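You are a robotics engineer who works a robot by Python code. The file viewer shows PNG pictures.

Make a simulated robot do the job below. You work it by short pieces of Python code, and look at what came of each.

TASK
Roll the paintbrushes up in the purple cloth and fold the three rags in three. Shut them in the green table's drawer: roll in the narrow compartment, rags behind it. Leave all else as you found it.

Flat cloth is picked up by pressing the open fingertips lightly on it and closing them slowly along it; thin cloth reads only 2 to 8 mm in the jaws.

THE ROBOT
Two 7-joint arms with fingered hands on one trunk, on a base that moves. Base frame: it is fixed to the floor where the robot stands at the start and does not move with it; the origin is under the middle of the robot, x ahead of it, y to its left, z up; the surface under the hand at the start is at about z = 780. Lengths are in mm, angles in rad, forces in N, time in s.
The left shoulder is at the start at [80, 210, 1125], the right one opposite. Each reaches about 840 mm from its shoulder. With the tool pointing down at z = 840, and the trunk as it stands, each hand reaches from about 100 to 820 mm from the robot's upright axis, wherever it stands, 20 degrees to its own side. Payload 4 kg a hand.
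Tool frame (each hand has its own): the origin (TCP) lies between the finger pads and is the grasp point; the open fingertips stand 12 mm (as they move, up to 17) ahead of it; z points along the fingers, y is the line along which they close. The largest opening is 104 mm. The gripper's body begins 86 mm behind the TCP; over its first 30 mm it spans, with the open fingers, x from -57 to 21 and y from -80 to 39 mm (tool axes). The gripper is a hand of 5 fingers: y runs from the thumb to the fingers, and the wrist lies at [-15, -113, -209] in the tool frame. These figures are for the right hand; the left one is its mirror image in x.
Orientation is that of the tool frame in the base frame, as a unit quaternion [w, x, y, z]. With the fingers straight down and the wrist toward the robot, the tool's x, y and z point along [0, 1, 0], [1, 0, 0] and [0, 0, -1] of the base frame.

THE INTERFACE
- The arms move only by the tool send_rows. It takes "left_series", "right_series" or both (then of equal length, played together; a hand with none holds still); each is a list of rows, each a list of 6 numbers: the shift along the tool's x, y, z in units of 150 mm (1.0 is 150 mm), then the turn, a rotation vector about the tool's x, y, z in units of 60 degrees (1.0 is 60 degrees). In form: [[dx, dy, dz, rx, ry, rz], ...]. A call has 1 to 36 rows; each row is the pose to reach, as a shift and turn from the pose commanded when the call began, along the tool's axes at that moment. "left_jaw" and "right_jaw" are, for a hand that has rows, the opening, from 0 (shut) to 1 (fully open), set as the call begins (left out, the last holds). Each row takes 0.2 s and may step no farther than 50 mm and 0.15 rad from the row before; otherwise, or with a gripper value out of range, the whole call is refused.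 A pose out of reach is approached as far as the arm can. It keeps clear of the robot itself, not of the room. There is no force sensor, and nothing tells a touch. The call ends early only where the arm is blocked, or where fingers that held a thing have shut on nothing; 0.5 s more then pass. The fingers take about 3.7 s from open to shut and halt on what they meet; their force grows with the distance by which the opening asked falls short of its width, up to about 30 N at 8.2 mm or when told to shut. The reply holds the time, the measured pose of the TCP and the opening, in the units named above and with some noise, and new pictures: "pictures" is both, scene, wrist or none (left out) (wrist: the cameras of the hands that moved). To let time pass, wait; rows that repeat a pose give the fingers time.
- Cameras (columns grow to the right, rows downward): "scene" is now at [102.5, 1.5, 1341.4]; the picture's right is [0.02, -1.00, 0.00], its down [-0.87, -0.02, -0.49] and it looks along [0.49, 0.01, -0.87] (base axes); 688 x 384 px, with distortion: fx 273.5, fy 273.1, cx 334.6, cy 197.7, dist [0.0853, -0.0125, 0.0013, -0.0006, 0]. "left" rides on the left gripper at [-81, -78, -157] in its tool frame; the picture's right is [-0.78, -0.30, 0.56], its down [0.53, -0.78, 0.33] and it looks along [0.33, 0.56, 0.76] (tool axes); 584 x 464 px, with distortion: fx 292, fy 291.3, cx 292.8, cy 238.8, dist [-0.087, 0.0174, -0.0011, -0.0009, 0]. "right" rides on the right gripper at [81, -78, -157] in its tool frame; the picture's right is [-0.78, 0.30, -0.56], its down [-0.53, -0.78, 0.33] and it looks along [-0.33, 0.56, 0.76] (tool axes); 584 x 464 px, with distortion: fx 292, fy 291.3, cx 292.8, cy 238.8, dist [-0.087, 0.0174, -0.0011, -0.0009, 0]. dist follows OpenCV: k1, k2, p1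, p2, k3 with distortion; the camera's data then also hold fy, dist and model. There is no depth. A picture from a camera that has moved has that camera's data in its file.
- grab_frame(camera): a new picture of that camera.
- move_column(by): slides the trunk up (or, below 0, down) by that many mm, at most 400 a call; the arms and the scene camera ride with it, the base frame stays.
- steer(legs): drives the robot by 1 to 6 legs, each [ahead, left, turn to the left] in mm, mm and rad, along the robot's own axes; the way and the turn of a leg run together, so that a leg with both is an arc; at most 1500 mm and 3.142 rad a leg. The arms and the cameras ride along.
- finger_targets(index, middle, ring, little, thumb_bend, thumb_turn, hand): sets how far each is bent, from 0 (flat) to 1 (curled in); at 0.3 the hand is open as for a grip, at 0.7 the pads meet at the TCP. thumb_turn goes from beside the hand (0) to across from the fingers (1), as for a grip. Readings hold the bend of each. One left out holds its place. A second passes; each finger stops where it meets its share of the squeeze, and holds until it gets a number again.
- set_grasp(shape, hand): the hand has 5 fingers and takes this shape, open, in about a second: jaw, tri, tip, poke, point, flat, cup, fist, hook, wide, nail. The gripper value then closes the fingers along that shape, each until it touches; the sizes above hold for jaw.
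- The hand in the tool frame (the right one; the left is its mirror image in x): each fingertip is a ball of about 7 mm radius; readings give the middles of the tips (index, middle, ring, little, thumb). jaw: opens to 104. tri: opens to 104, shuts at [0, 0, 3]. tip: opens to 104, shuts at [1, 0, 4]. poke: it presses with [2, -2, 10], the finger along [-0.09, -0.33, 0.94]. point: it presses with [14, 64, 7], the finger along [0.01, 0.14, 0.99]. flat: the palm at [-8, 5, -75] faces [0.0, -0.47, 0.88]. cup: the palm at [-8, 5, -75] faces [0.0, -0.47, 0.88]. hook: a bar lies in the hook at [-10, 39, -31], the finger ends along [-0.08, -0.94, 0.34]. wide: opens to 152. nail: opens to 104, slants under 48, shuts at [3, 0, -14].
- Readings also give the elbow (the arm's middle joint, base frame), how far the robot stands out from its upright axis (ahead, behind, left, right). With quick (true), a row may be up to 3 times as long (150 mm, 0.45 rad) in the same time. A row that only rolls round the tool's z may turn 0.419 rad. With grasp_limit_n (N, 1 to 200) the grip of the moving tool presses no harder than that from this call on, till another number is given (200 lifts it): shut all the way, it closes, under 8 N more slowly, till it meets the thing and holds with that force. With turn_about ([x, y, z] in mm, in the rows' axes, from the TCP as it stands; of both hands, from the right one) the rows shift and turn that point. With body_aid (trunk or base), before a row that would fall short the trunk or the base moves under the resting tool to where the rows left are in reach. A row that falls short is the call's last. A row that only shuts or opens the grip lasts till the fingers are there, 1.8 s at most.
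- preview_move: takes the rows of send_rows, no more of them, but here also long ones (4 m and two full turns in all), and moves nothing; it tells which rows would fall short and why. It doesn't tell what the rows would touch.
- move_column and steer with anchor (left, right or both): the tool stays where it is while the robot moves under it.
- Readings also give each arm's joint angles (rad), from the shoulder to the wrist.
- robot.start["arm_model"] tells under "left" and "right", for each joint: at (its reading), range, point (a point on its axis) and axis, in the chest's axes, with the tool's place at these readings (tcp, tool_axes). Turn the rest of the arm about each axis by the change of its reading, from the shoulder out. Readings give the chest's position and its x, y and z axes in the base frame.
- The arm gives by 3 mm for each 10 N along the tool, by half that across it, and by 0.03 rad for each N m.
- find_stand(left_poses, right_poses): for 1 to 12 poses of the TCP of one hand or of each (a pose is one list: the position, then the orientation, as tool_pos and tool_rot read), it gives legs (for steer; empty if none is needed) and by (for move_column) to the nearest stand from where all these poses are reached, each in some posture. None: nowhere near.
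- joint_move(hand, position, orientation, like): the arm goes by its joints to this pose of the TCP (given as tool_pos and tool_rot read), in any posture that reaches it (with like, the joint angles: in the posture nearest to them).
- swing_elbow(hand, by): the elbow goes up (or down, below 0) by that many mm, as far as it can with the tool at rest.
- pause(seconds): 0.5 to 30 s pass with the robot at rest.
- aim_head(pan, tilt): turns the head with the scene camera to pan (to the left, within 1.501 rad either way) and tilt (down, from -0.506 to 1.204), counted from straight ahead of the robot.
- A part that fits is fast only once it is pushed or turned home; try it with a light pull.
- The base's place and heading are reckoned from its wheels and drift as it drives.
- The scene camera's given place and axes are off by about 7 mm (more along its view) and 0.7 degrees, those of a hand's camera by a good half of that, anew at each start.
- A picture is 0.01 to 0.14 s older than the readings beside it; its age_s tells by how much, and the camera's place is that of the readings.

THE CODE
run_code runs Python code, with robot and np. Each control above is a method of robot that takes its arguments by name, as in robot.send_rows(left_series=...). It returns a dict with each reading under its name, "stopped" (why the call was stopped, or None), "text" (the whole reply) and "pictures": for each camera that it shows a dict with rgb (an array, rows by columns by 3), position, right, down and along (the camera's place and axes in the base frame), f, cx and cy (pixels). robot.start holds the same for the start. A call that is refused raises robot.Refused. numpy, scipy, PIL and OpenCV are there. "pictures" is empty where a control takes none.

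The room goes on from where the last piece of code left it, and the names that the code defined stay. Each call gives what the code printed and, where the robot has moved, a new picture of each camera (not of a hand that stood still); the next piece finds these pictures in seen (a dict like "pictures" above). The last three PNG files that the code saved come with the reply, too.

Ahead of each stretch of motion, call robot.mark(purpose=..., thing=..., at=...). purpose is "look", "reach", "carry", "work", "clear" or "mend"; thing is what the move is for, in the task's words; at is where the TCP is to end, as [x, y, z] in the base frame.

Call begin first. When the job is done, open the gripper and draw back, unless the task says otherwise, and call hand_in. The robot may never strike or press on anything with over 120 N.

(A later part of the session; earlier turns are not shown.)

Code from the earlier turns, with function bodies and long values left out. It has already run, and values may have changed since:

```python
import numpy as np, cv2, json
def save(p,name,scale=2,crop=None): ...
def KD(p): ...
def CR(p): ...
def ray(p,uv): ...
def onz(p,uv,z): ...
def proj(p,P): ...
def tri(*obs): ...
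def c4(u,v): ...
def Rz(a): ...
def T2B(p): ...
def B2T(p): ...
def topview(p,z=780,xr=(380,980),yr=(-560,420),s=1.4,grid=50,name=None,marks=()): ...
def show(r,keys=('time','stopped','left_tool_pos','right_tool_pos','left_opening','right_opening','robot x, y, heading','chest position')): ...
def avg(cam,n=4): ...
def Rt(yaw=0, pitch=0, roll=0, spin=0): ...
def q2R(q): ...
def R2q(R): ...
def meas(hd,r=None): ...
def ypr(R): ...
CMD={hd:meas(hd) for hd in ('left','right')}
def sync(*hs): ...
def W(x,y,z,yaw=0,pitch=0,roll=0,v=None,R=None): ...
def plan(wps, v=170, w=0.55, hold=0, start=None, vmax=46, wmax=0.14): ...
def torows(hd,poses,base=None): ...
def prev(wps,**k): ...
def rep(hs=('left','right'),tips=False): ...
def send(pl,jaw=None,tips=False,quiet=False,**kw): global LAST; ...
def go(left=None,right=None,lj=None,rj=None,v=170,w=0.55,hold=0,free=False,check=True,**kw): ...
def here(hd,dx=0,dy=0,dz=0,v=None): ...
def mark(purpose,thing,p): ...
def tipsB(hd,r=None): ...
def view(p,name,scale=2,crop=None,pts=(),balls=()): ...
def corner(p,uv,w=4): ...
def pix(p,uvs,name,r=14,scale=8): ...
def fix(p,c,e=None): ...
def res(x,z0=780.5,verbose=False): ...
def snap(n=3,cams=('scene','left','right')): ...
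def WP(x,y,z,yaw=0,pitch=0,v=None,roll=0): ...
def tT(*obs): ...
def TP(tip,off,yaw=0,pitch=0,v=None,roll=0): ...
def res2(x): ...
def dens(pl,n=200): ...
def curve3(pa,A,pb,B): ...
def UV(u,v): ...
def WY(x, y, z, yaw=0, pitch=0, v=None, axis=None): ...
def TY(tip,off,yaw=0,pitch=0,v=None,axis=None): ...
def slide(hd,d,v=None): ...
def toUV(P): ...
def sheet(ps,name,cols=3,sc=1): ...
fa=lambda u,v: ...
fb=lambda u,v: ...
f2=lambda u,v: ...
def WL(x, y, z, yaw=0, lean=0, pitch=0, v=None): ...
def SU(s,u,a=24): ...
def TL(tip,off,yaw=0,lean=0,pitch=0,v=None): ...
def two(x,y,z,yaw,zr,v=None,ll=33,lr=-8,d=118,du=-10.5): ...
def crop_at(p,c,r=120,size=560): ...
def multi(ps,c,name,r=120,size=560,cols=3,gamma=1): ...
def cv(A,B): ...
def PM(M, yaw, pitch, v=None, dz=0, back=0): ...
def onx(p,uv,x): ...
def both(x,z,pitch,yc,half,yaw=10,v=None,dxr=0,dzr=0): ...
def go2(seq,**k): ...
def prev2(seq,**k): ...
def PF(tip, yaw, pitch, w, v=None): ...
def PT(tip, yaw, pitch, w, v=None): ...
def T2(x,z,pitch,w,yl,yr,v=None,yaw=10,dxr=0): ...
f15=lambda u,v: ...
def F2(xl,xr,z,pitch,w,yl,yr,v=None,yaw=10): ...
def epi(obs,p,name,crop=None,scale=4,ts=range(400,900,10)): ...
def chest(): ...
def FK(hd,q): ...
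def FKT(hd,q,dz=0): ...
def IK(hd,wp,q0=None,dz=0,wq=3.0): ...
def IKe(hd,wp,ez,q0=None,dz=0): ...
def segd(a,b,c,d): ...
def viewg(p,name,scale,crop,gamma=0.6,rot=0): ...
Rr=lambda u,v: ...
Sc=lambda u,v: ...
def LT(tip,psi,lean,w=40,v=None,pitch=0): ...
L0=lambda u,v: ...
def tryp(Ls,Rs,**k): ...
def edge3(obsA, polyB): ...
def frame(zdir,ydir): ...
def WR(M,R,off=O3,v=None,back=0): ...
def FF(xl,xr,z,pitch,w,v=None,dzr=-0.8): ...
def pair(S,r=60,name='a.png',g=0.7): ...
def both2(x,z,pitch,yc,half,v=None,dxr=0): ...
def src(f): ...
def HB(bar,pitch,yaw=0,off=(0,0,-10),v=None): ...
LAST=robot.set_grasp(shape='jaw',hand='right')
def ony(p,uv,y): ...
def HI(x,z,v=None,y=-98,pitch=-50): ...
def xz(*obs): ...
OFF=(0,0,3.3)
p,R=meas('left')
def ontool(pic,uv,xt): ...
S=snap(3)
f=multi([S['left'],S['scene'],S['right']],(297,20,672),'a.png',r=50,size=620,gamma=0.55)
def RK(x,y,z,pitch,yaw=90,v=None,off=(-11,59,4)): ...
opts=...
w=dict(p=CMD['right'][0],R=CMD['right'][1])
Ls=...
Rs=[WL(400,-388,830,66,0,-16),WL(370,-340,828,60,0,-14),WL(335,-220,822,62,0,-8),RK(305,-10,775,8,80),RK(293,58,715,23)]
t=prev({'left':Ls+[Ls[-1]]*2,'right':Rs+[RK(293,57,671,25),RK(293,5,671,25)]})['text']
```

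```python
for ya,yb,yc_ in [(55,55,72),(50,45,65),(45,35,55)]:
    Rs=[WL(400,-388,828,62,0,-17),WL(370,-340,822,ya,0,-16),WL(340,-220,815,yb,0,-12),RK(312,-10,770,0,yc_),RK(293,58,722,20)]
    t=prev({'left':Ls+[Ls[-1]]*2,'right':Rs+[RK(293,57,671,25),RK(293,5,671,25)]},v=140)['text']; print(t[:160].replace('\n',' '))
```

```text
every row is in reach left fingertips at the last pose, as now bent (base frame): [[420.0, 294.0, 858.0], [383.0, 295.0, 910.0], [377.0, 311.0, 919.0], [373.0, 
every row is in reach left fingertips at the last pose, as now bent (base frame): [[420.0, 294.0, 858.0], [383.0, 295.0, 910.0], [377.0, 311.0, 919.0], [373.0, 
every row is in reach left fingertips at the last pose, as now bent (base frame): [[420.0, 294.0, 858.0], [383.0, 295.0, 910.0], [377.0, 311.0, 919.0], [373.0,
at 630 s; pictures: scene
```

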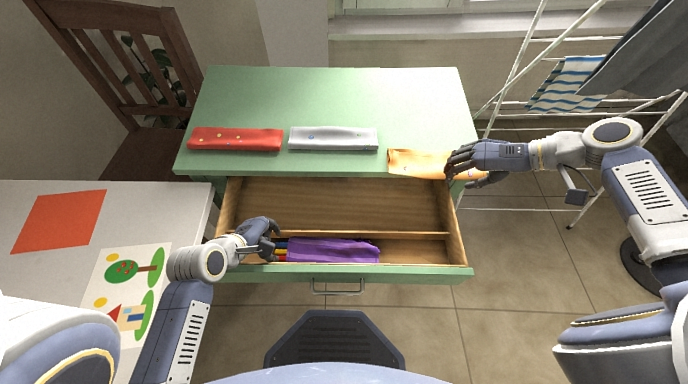

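```python
Rs=[WL(400,-388,828,62,0,-17),WL(370,-340,822,52,0,-16),WL(340,-220,818,48,0,-12),RK(312,-10,775,2,68),RK(293,58,724,21)]
t=prev({'left':Ls+[Ls[-1]],'right':Rs+[RK(293,57,680,25,v=45)]},v=140)['text']; print(t[:60])
assert t.startswith('every row')
mark('reach','paintbrush handles in the roll',RK(293,57,671,25)['p'])
go(Ls+[Ls[-1]],Rs+[RK(293,57,680,25,v=45)],lj=14,rj=104,v=140,grasp_limit_n=16,tips=True)
p,R=meas('right'); print(np.array(LAST['right_fingertips'])@R.T+p)
S=snap(3); S9=S
f=multi([S['right'],S['scene']],(293,25,675),'a.png',r=70,size=800,cols=2,gamma=0.55)
```

```text
every row is in reach
left fingertips at the last pose, as n
t=636.1 
  left pos [455.2 161.7 862.3] ypr [-7.7  0.2 -0.1] err [ 0.2 -0.3 -1. ] open 12.5 q [0.0, 0.39, 0.39, 1.85, 0.17, -1.65, -0.48] elbow [139.  83. 880.]
    tips [[-0.2, 14.5, 3.3], [9.3, -3.3, -46.5], [25.0, -7.4, -55.6], [37.9, -7.3, -61.1], [0.3, -15.1, 2.7]] bend [0.64, 0.93, 0.95, 0.96, 0.65, 1.0]
  right pos [282.    5.2 708.6] ypr [90.1 25.2 -0.1] err [ 0.  -0.1  0. ] open 98.0 q [-1.34, 0.53, 0.69, 1.26, -0.17, -1.54, -0.88] elbow [  62. -193.  897.]
    tips [[6.4, 56.9, 2.9], [-11.0, 58.9, 4.0], [-28.3, 60.2, 0.0], [-43.0, 56.7, -18.5], [0.9, -58.6, 1.9]] bend [0.31, 0.3, 0.3, 0.3, 0.33, 0.97]
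[[275.6  55.4 681.7]
 [293.   56.8 679.9]
 [310.3  59.7 683. ]
 [324.9  64.4 701.2]
 [281.2 -48.6 731.9]]
at 636 s; pictures: scene, right, left, a.png
```

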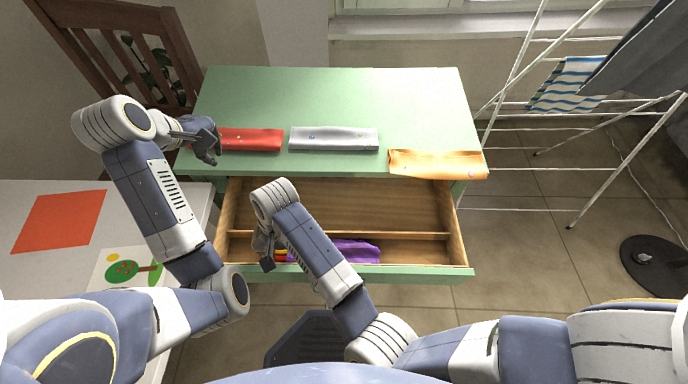

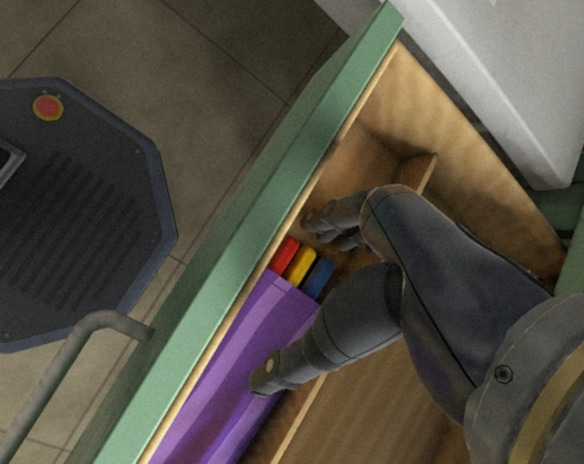

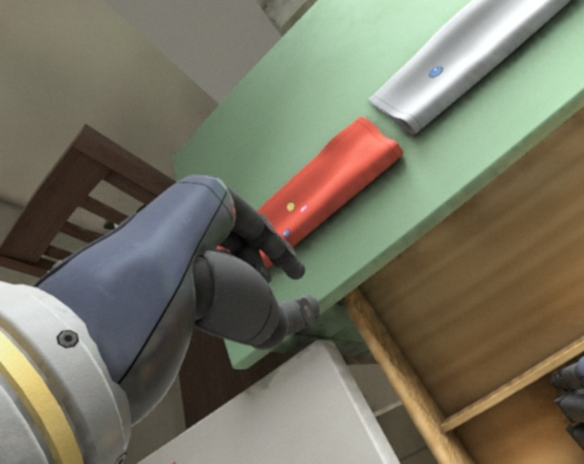

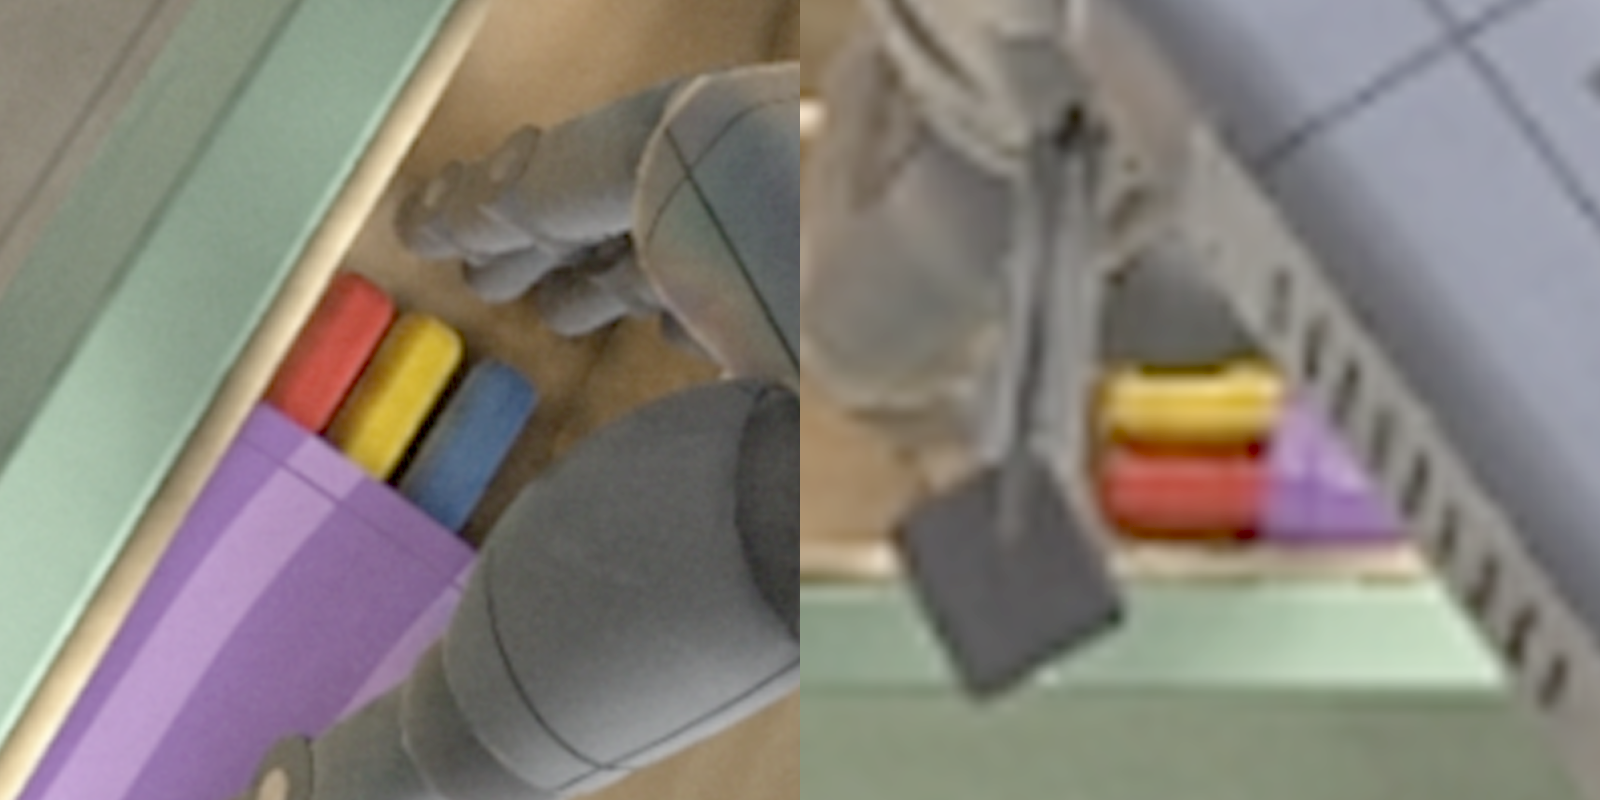

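```python
print([B2T(onz(*f(*uv),671)).round(1) for uv in [(370,290),(440,330),(510,378)]], 'hem',[B2T(onz(*f(*uv),679)).round(1) for uv in [(270,403),(360,468),(470,545)]])
mark('work','paintbrush handles in the roll',RK(293,10,671,25)['p'])
go(right=[RK(293,54,671.5,25,v=25),RK(293,30,671,25,v=22)],tips=True)
p,R=meas('right'); print(np.array(LAST['right_fingertips'])@R.T+p)
S=snap(3); S10=S
f=multi([S9['right'],S['right']],(293,15,675),'a.png',r=70,size=800,cols=2,gamma=0.55)
topview(S['right'],z=678,xr=(240,345),yr=(-120,80),s=6,grid=10,name='b.png');topview(S9['right'],z=678,xr=(240,345),yr=(-120,80),s=6,grid=10,name='c.png')
```

```text
[array([276.2,  40.9, 671. ]), array([293.8,  42.3, 671. ]), array([313.3,  42.4, 671. ])] hem [array([267.8,  11. , 679. ]), array([290.4,   9.5, 679. ]), array([320. ,   7.9, 679. ])]
t=638.1 
  right pos [281.7 -21.6 699.5] ypr [90.1 25.  -0.1] err [-0.3  0.2 -0.1] open 98.0 q [-1.36, 0.46, 0.74, 1.33, -0.14, -1.54, -0.92] elbow [  55. -211.  888.]
    tips [[6.4, 56.9, 2.9], [-11.0, 58.9, 4.0], [-28.3, 60.2, 0.0], [-43.0, 56.7, -18.5], [0.2, -60.6, 2.3]] bend [0.31, 0.3, 0.3, 0.3, 0.33, 0.97]
[[275.2  28.7 672.8]
 [292.6  30.1 671. ]
 [309.9  33.  674.1]
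 [324.6  37.7 692.4]
 [281.6 -77.5 723. ]]
at 640 s; pictures: scene, right, a.png, b.png, c.png
```

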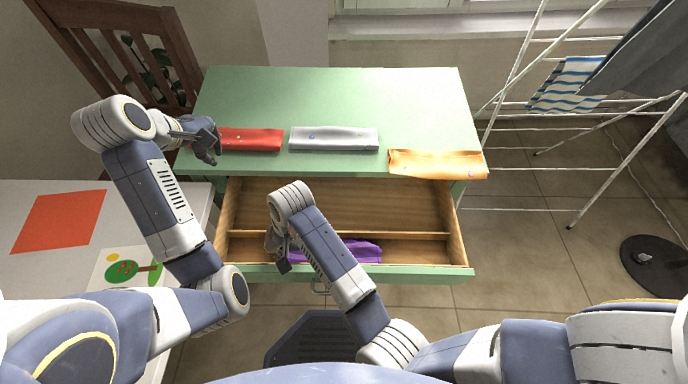

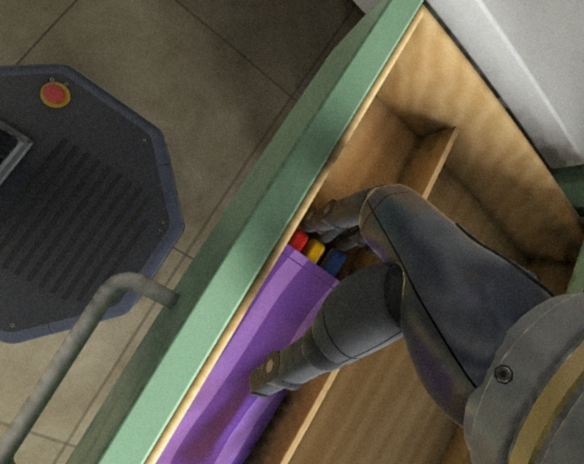

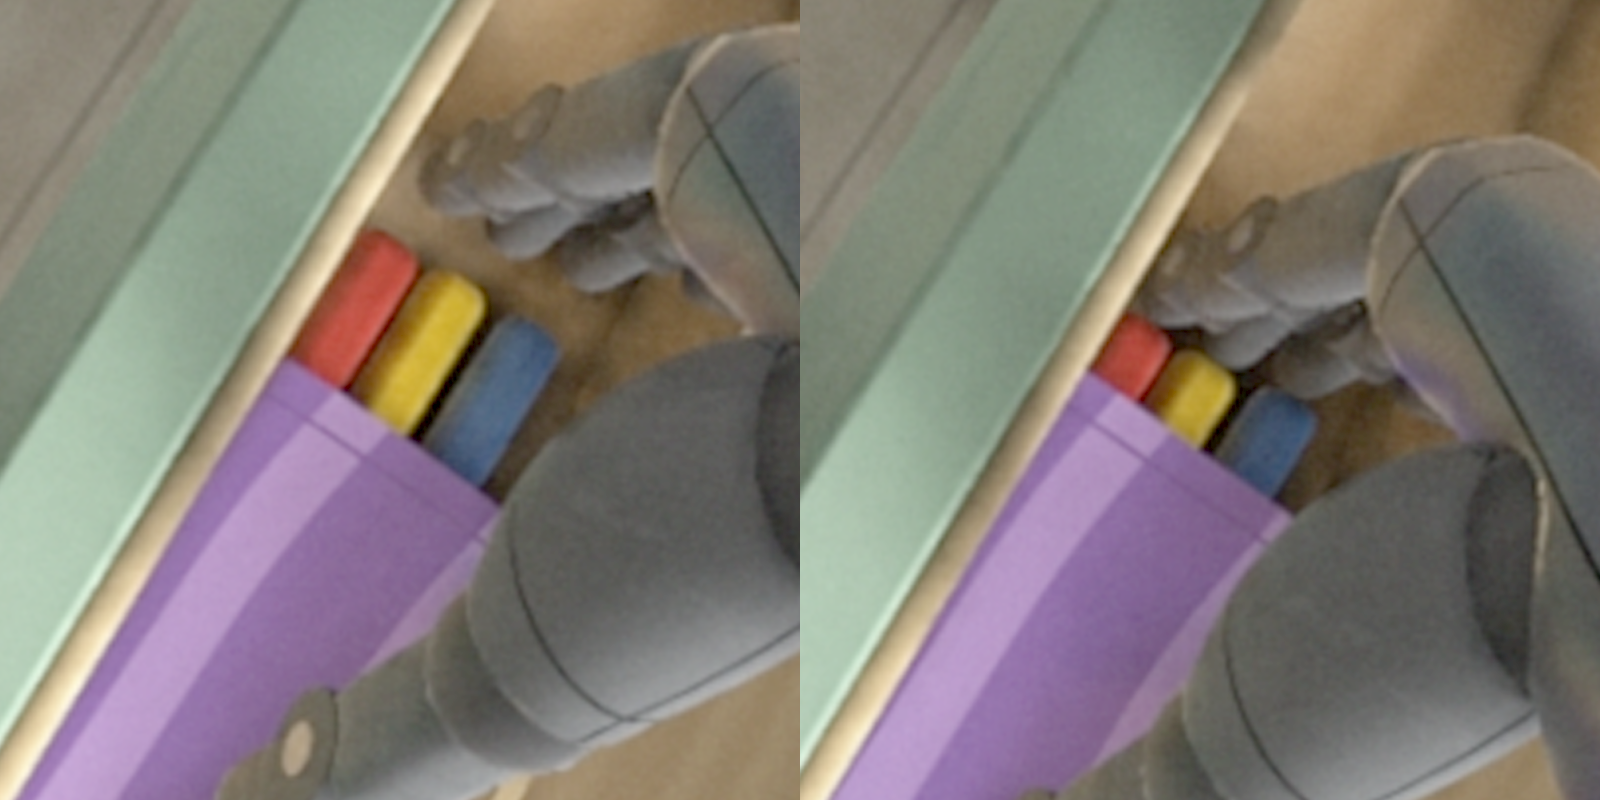

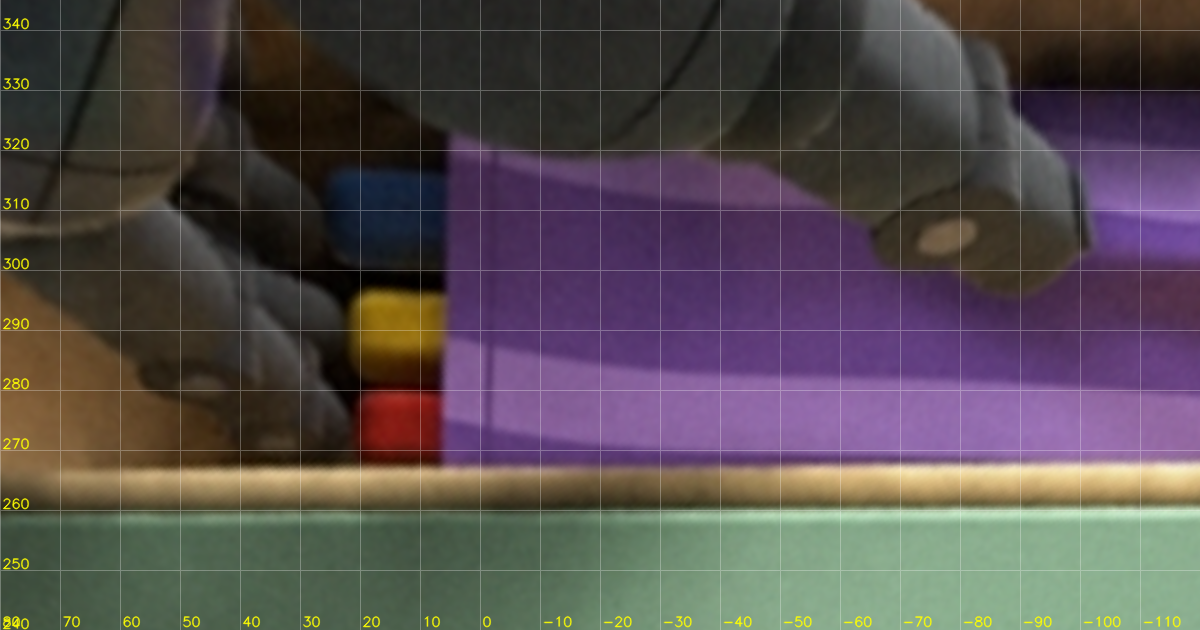

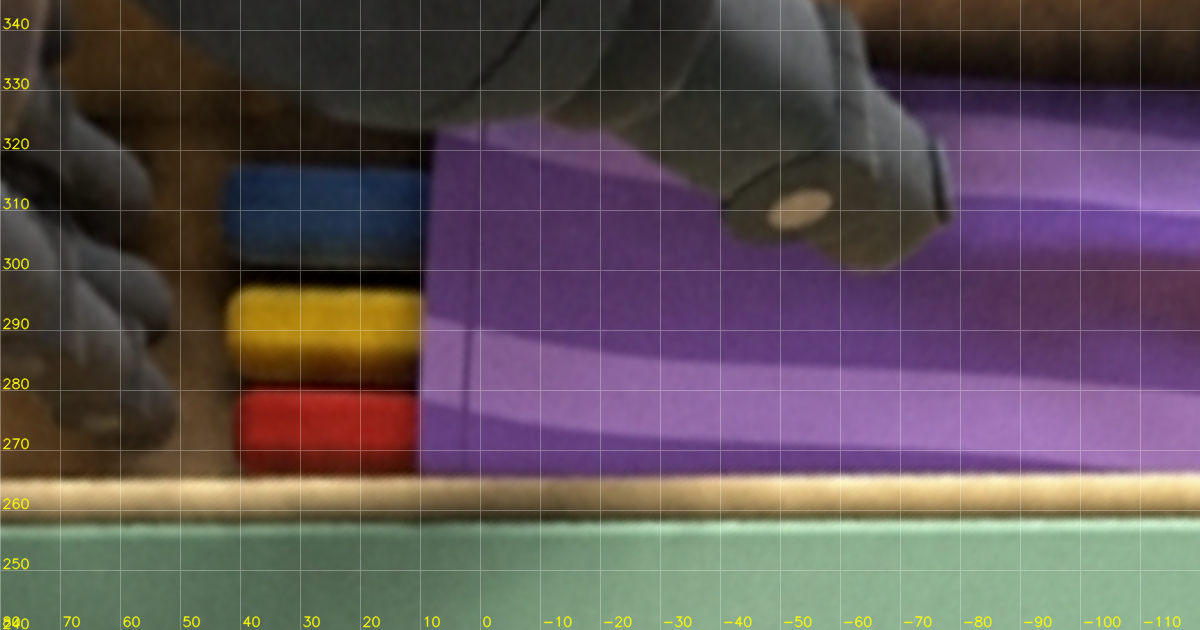

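```python
go(right=[RK(293,18,671,27,87,v=22),RK(293,4,671,30,86,v=20)],tips=True)
p,R=meas('right'); print(np.array(LAST['right_fingertips'])@R.T+p)
S=snap(3); S11=S
f=multi([S10['right'],S['right']],(293,5,675),'a.png',r=70,size=800,cols=2,gamma=0.55)
topview(S['right'],z=678,xr=(240,345),yr=(-140,60),s=6,grid=10,name='b.png')
```

```text
t=641.2 
  right pos [278.7 -44.4 704.2] ypr [85.8 29.9 -0.2] err [ 0.1 -0.2  0.2] open 98.0 q [-1.37, 0.44, 0.73, 1.36, -0.2, -1.61, -0.84] elbow [  53. -215.  886.]
    tips [[6.4, 56.9, 2.9], [-11.0, 58.9, 4.0], [-28.3, 60.2, 0.0], [-43.0, 56.7, -18.5], [0.2, -60.6, 2.3]] bend [0.31, 0.3, 0.3, 0.3, 0.33, 0.97]
[[275.8   3.8 673.3]
 [293.3   3.7 671.4]
 [310.7   5.6 674.3]
 [325.8  10.7 692.1]
 [274.6 -98.  732.4]]
at 646 s; pictures: scene, right, a.png, b.png
```

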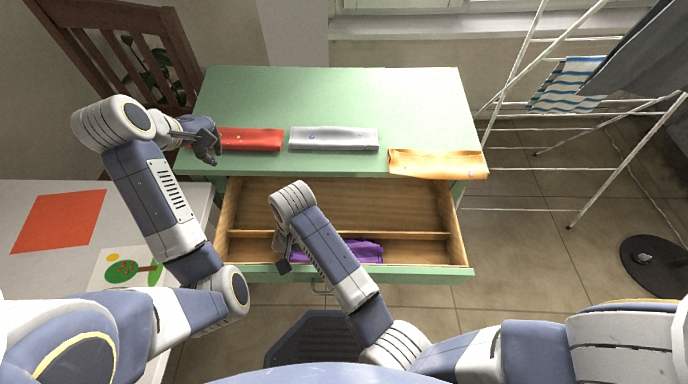

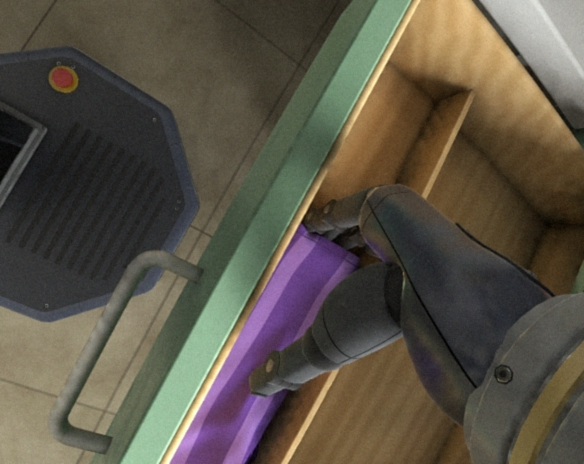

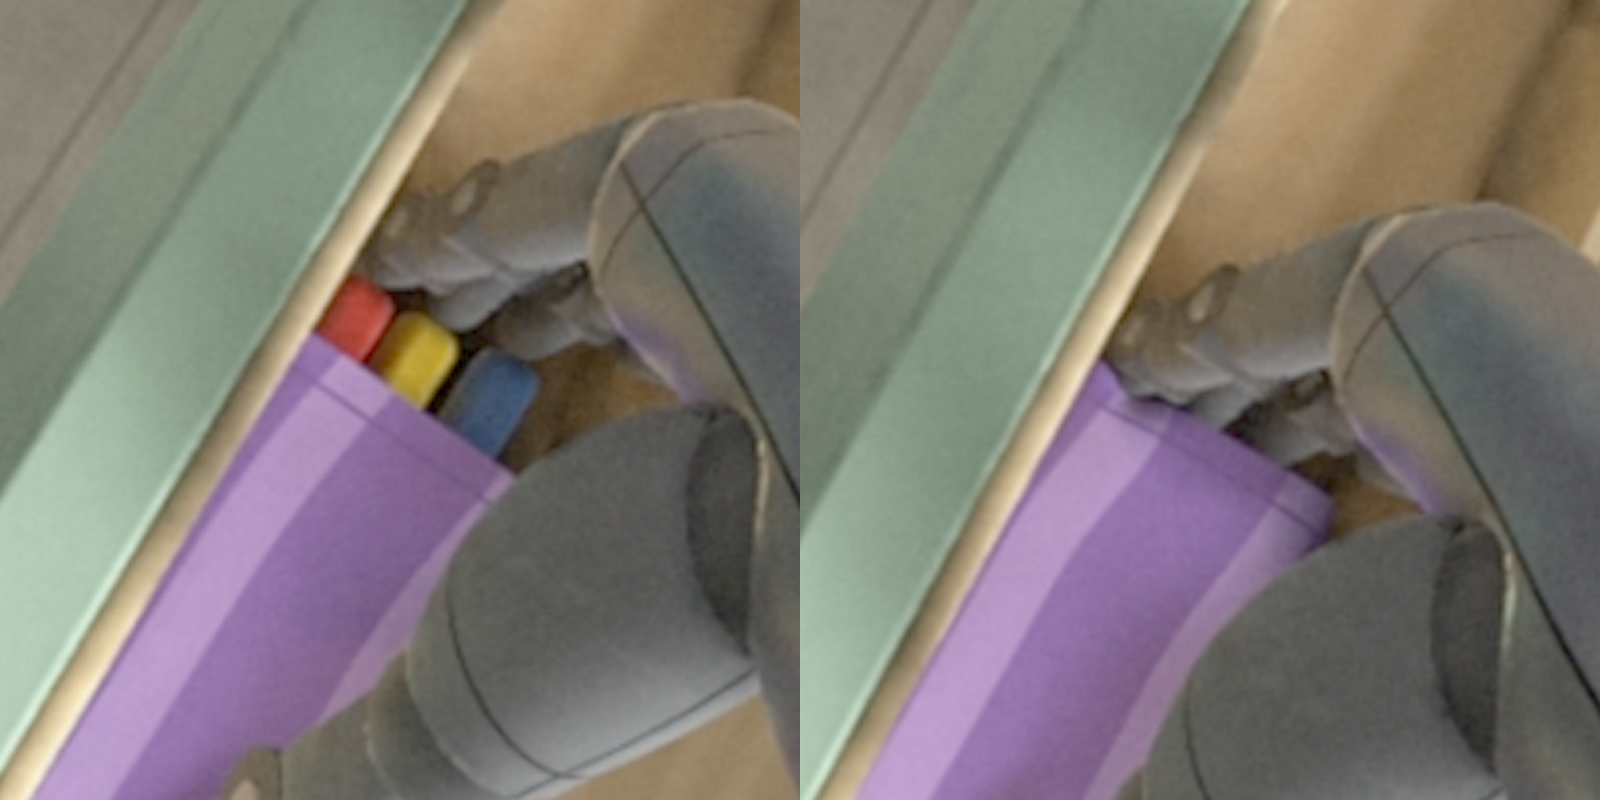

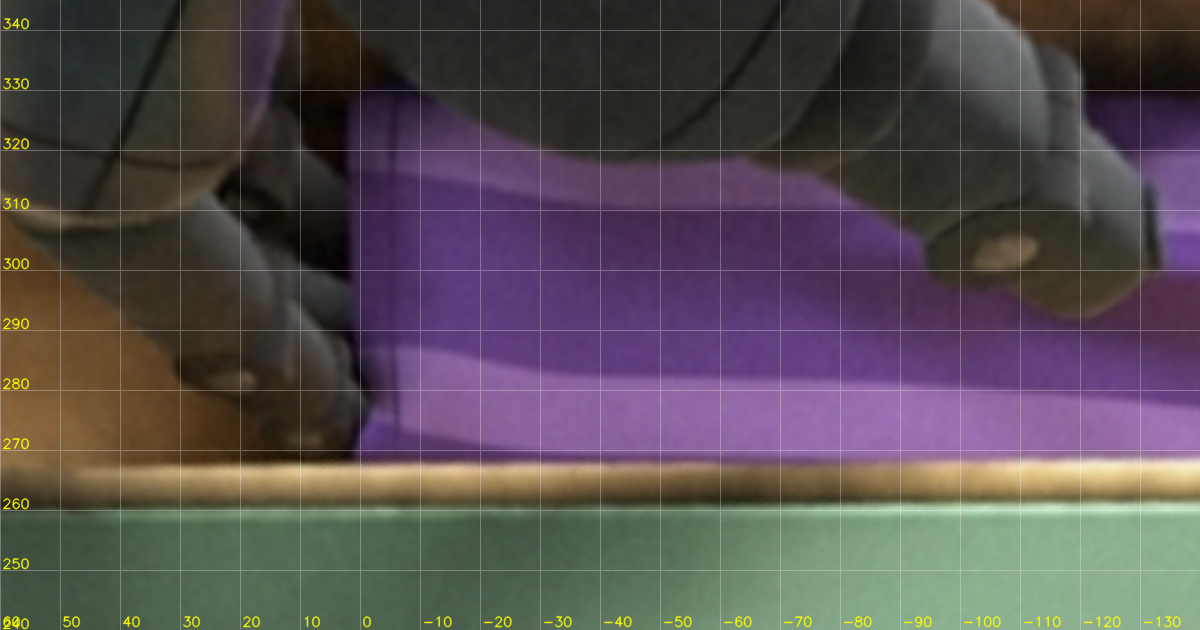

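```python
print('back wall foot',[B2T(onz(S11['right'],uv,663)).round(1) for uv in [(545,224),(530,247)]],'left wall foot',B2T(onz(S11['right'],(490,180),663)).round(1))
yl,yr=2,-214
Rs=[RK(293,22,674,28,86,v=40),RK(296,24,735,24,84,v=90),RK(325,-20,800,14,65),WL(400,-150,860,32,0,5),WL(470,-205,865,12,0,0)]
t=prev({'right':Rs},v=150,w=0.7)['text']; print(t[:160])
assert t.startswith('every row')
mark('clear','roll of paintbrushes',(470,-205,865))
go(right=Rs,v=150,w=0.7)
LAST=robot.set_grasp(shape='tip',hand='right'); sync('right')
S=snap(5); S12=S
view(S['scene'],'a.png',4,(190,110,500,300)); viewg(S['right'],'b.png',2,None,0.7)
```

```text
back wall foot [array([566.3, 167.9, 663. ]), array([556.4, 129.2, 663. ])] left wall foot [443.4 153.7 663. ]
every row is in reach
right fingertips at the last pose, as now bent (base frame): [[556.0, -26.0, 862.0], [566.0, -40.0, 861.0], [575.0, -55.0, 865.0], [580.0,
t=651.5 
  right pos [ 470.1 -205.5  865.6] ypr [11.9  0.1 -0.1] err [ 0.1 -0.5  0.6] open 98.0 q [-1.02, 0.62, 1.01, 1.81, -0.35, -1.49, -0.37] elbow [ 115. -178.  914.]
at 653 s; pictures: scene, right, a.png, b.png
```

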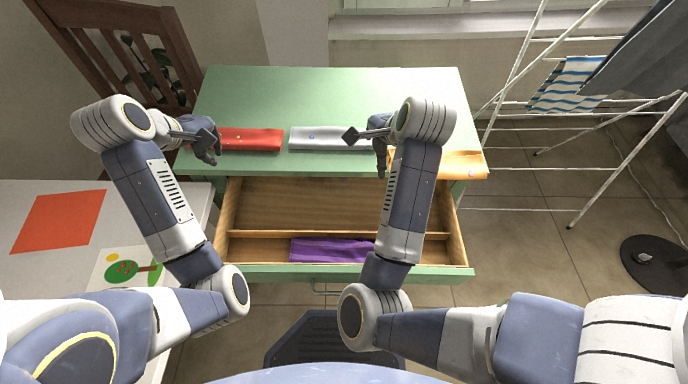

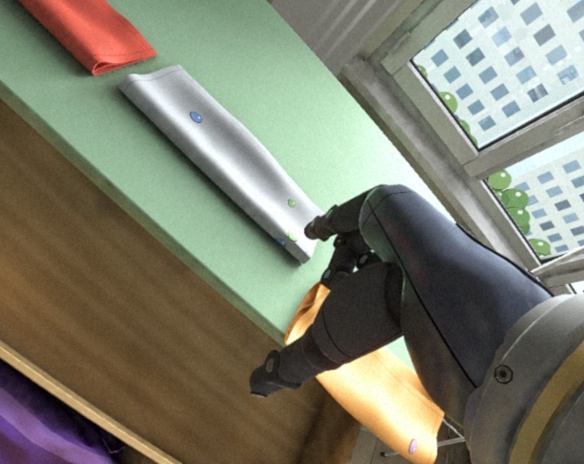

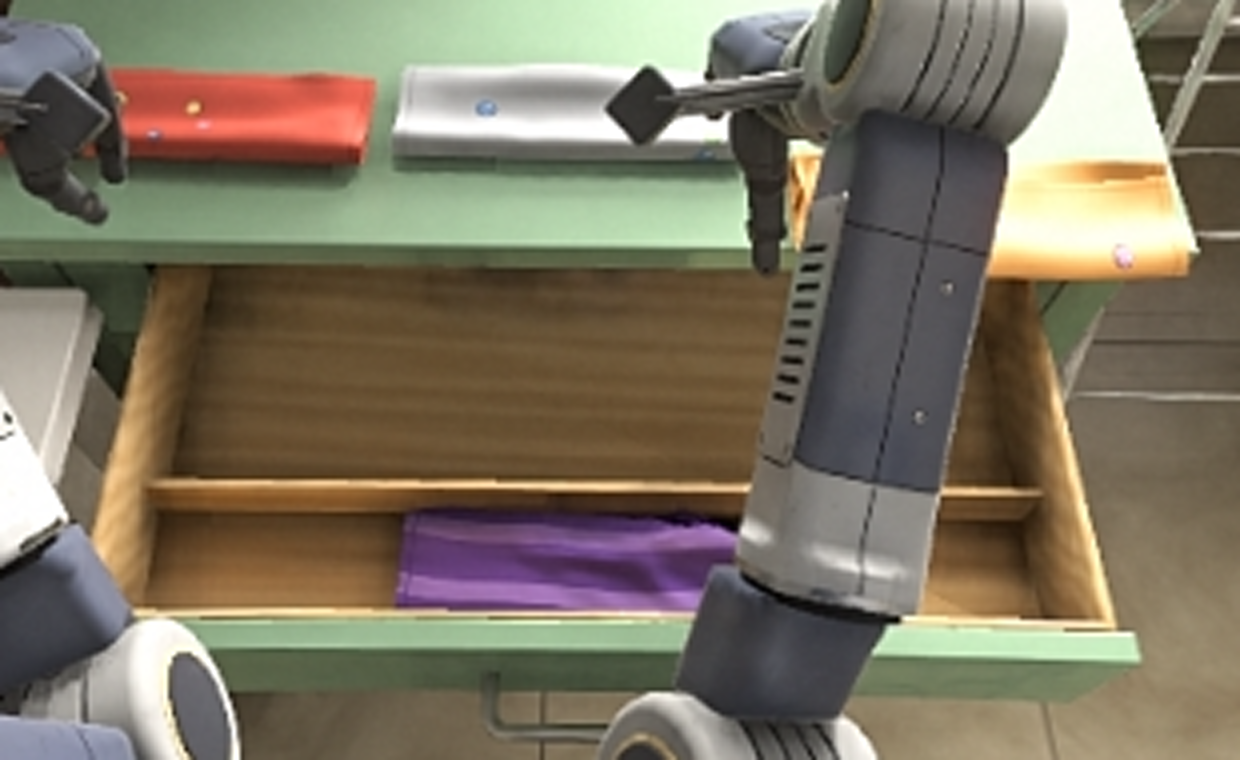

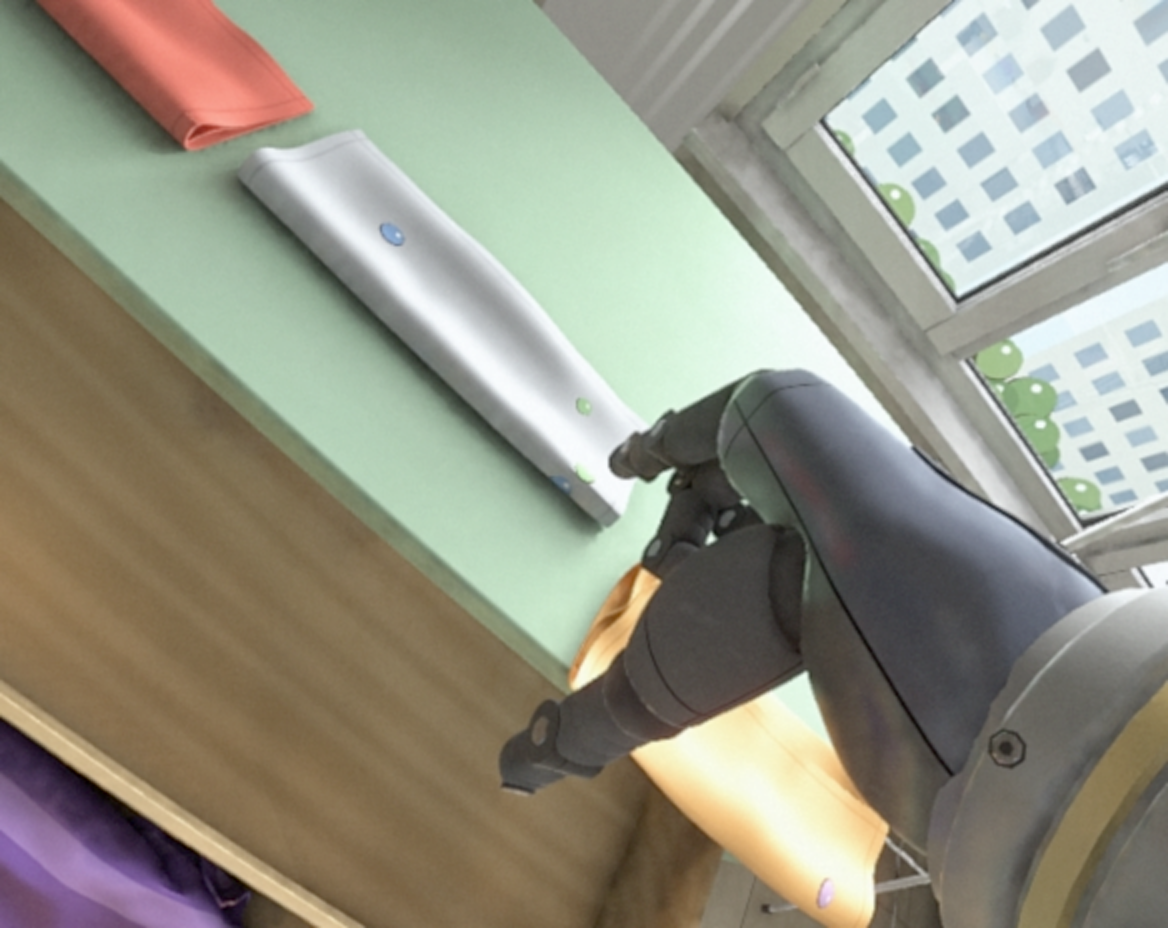

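```python
yl,yr=-5,-209
seq=[FF(545,550,848,3,60,v=130),FF(588,589,812,5,60,v=110),FF(590,591,787.8,5,60,v=25)]
seq[0]=(PF((535,60,850),-10,2,60,v=130),seq[0][1])
seq2=[FF(492,493,787.8,5,60,v=45)]
seq3=[T2(420,790,-20,60,2,-214),T2(428,752,-48,60,2,-214),T2(466,754,-48,60,2,-214),T2(466,782,-40,0,2,-214)]
prev2(seq+seq2+seq3)
mark('reach','gray rag',(560,-107,795))
go2(seq,lj=60,rj=60,tips=True)
mark('work','gray rag',(460,-107,795))
go2(seq2)
S=snap(2); S13=S
topview(S['scene'],z=785,xr=(400,680),yr=(-330,120),s=2.5,name='a.png')
```

```text
['every row is in reach', 'left fingertips at the last pose, as now bent (base frame): [[462.0, 140.0, 794.0], [416.0, 143.0, 822.0], [405.0, 158.0, 826.0], [399.0, 170.0, 830.0], [440.0, 137.0, 776.0]]']
t=656.0 
  left pos [553.3   0.4 796. ] ypr [-10.2   4.7  -0. ] err [-0.2 -1.   0.9] open 58.5 q [-0.29, 0.57, 0.23, 1.34, -0.06, -1.33, -0.12] elbow [182.  44. 901.]
    tips [[0.3, 37.1, 4.0], [8.5, -3.5, -47.0], [25.0, -7.4, -55.6], [37.9, -7.3, -61.1], [0.0, -38.0, 3.2]] bend [0.47, 0.93, 0.95, 0.96, 0.48, 1.0]
  right pos [ 554.7 -215.1  796.7] ypr [10.   4.6  0. ] err [0.1 0.4 2.4] open 59.7 q [-0.76, 0.77, 0.96, 1.31, -0.42, -1.24, -0.38] elbow [ 177. -181.  940.]
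    tips [[0.5, 36.1, 4.1], [-8.9, -4.6, -47.0], [-25.4, -7.3, -54.8], [-36.0, -8.1, -60.9], [0.6, -38.8, 3.2]] bend [0.47, 0.93, 0.95, 0.96, 0.46, 1.0]
t=658.7 
  left pos [456.7   0.6 796. ] ypr [-10.2   4.4  -0.2] err [ 1.2 -0.8  0.9] open 63.5 q [-0.36, 0.28, 0.22, 1.74, -0.03, -1.44, -0.05] elbow [100.  64. 870.]
  right pos [ 457.9 -215.3  796.9] ypr [10.   4.5 -0.1] err [1.3 0.2 2.6] open 60.8 q [-1.08, 0.5, 1.1, 1.71, -0.3, -1.37, -0.29] elbow [  91. -201.  896.]
at 659 s; pictures: scene, right, left, a.png
```

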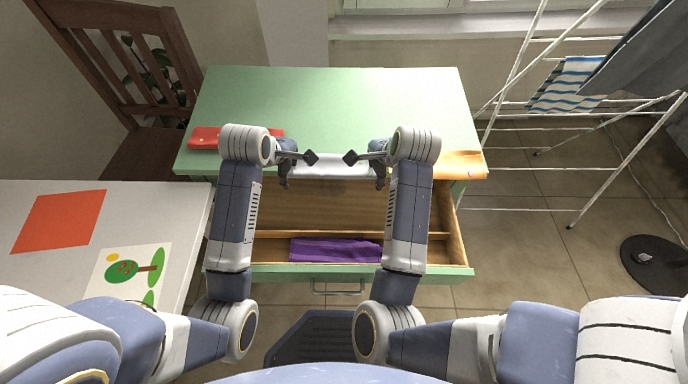

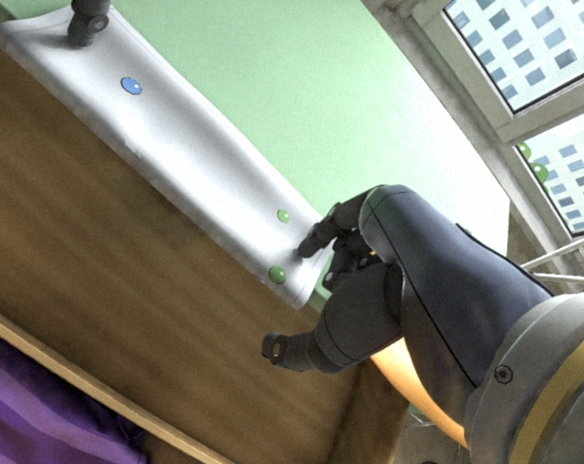

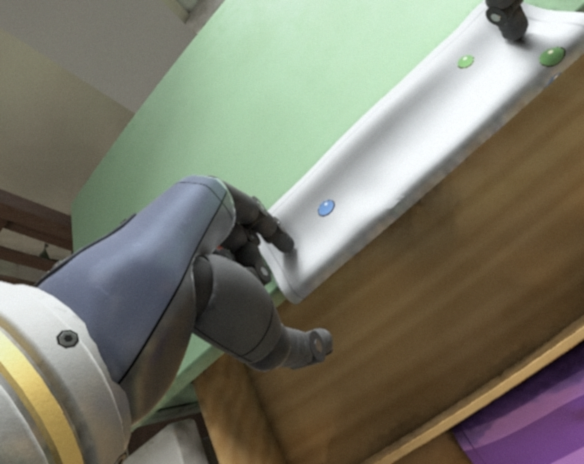

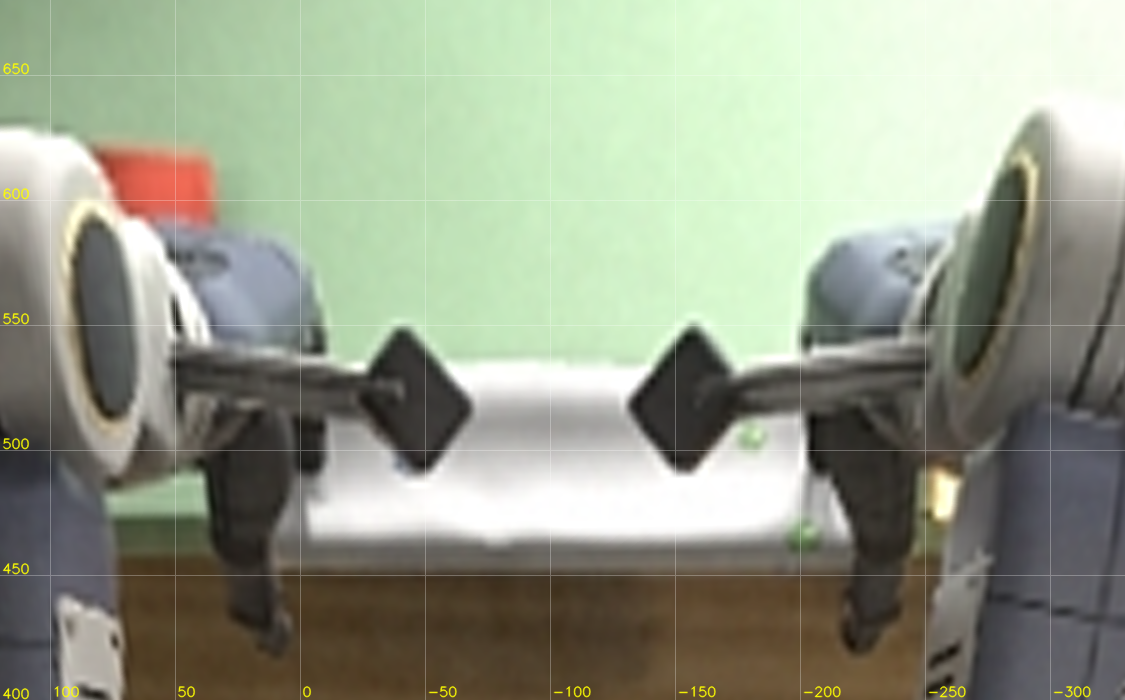

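```python
yl,yr=1,-213
seq=[T2(419,800,-4,60,7,-220,v=60),T2(424,776,-24,60,5,-218,v=60),T2(440,753,-44,60,yl,yr,v=60)]
seq2=[T2(461,757,-43,48,yl,yr,v=50,dxr=1),T2(466.5,776,-40,38,yl,yr,v=35,dxr=1)]
prev2(seq+seq2)
mark('reach','gray rag',(470,-106,789))
go2(seq,quiet=True)
go2(seq2,lj=38,rj=38)
go2([T2(466.5,782,-40,3,yl,yr,v=15,dxr=1)],lj=0,rj=0,hold=6,grasp_limit_n=15,tips=True)
S=snap(2); S14=S
pair(S,45)
```

```text
['every row is in reach', 'left fingertips at the last pose, as now bent (base frame): [[495.0, 143.0, 815.0], [430.0, 144.0, 828.0], [420.0, 159.0, 833.0], [414.0, 171.0, 837.0], [437.0, 136.0, 767.0]]']
t=663.3 
  left pos [484.9  -2.5 794.4] ypr [ -9.7 -40.1  -0.3] err [ 0.3 -0.3 -0.9] open 39.5 q [-0.43, -0.18, 0.21, 1.71, -0.2, -0.2, 0.25] elbow [-25. 116. 872.]
  right pos [ 485.2 -210.   795.1] ypr [  9.9 -40.   -0.1] err [-0.4 -0.2 -0.2] open 36.5 q [-1.2, -0.22, 0.74, 1.7, -0.84, -0.35, 1.02] elbow [   2. -400.  875.]
t=665.9 
  left pos [471.8  -0.4 792. ] ypr [ -9.7 -40.4  -0.3] err [ 0.4 -0.5  1.9] open 6.8 q [-0.38, -0.22, 0.16, 1.73, -0.24, -0.17, 0.29] elbow [-38. 119. 876.]
    tips [[-3.4, -0.6, 2.7], [9.5, -4.3, -52.7], [24.4, -7.1, -59.6], [36.6, -7.6, -66.2], [-0.6, -18.4, 2.2]] bend [0.71, 0.96, 0.98, 0.99, 0.59, 1.0]
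  right pos [ 471.9 -211.4  790.5] ypr [  9.9 -40.   -0.1] err [-0.5  0.7  0.4] open 0.0 q [-1.14, -0.27, 0.65, 1.72, -0.94, -0.36, 1.15] elbow [  -6. -411.  879.]
    tips [[0.6, 7.0, 4.7], [-8.4, -4.3, -54.5], [-25.6, -7.4, -62.7], [-36.0, -8.0, -68.2], [0.1, -7.7, 2.9]] bend [0.67, 0.98, 1.0, 1.0, 0.7, 1.0]
at 666 s; pictures: scene, right, left, a.png
```

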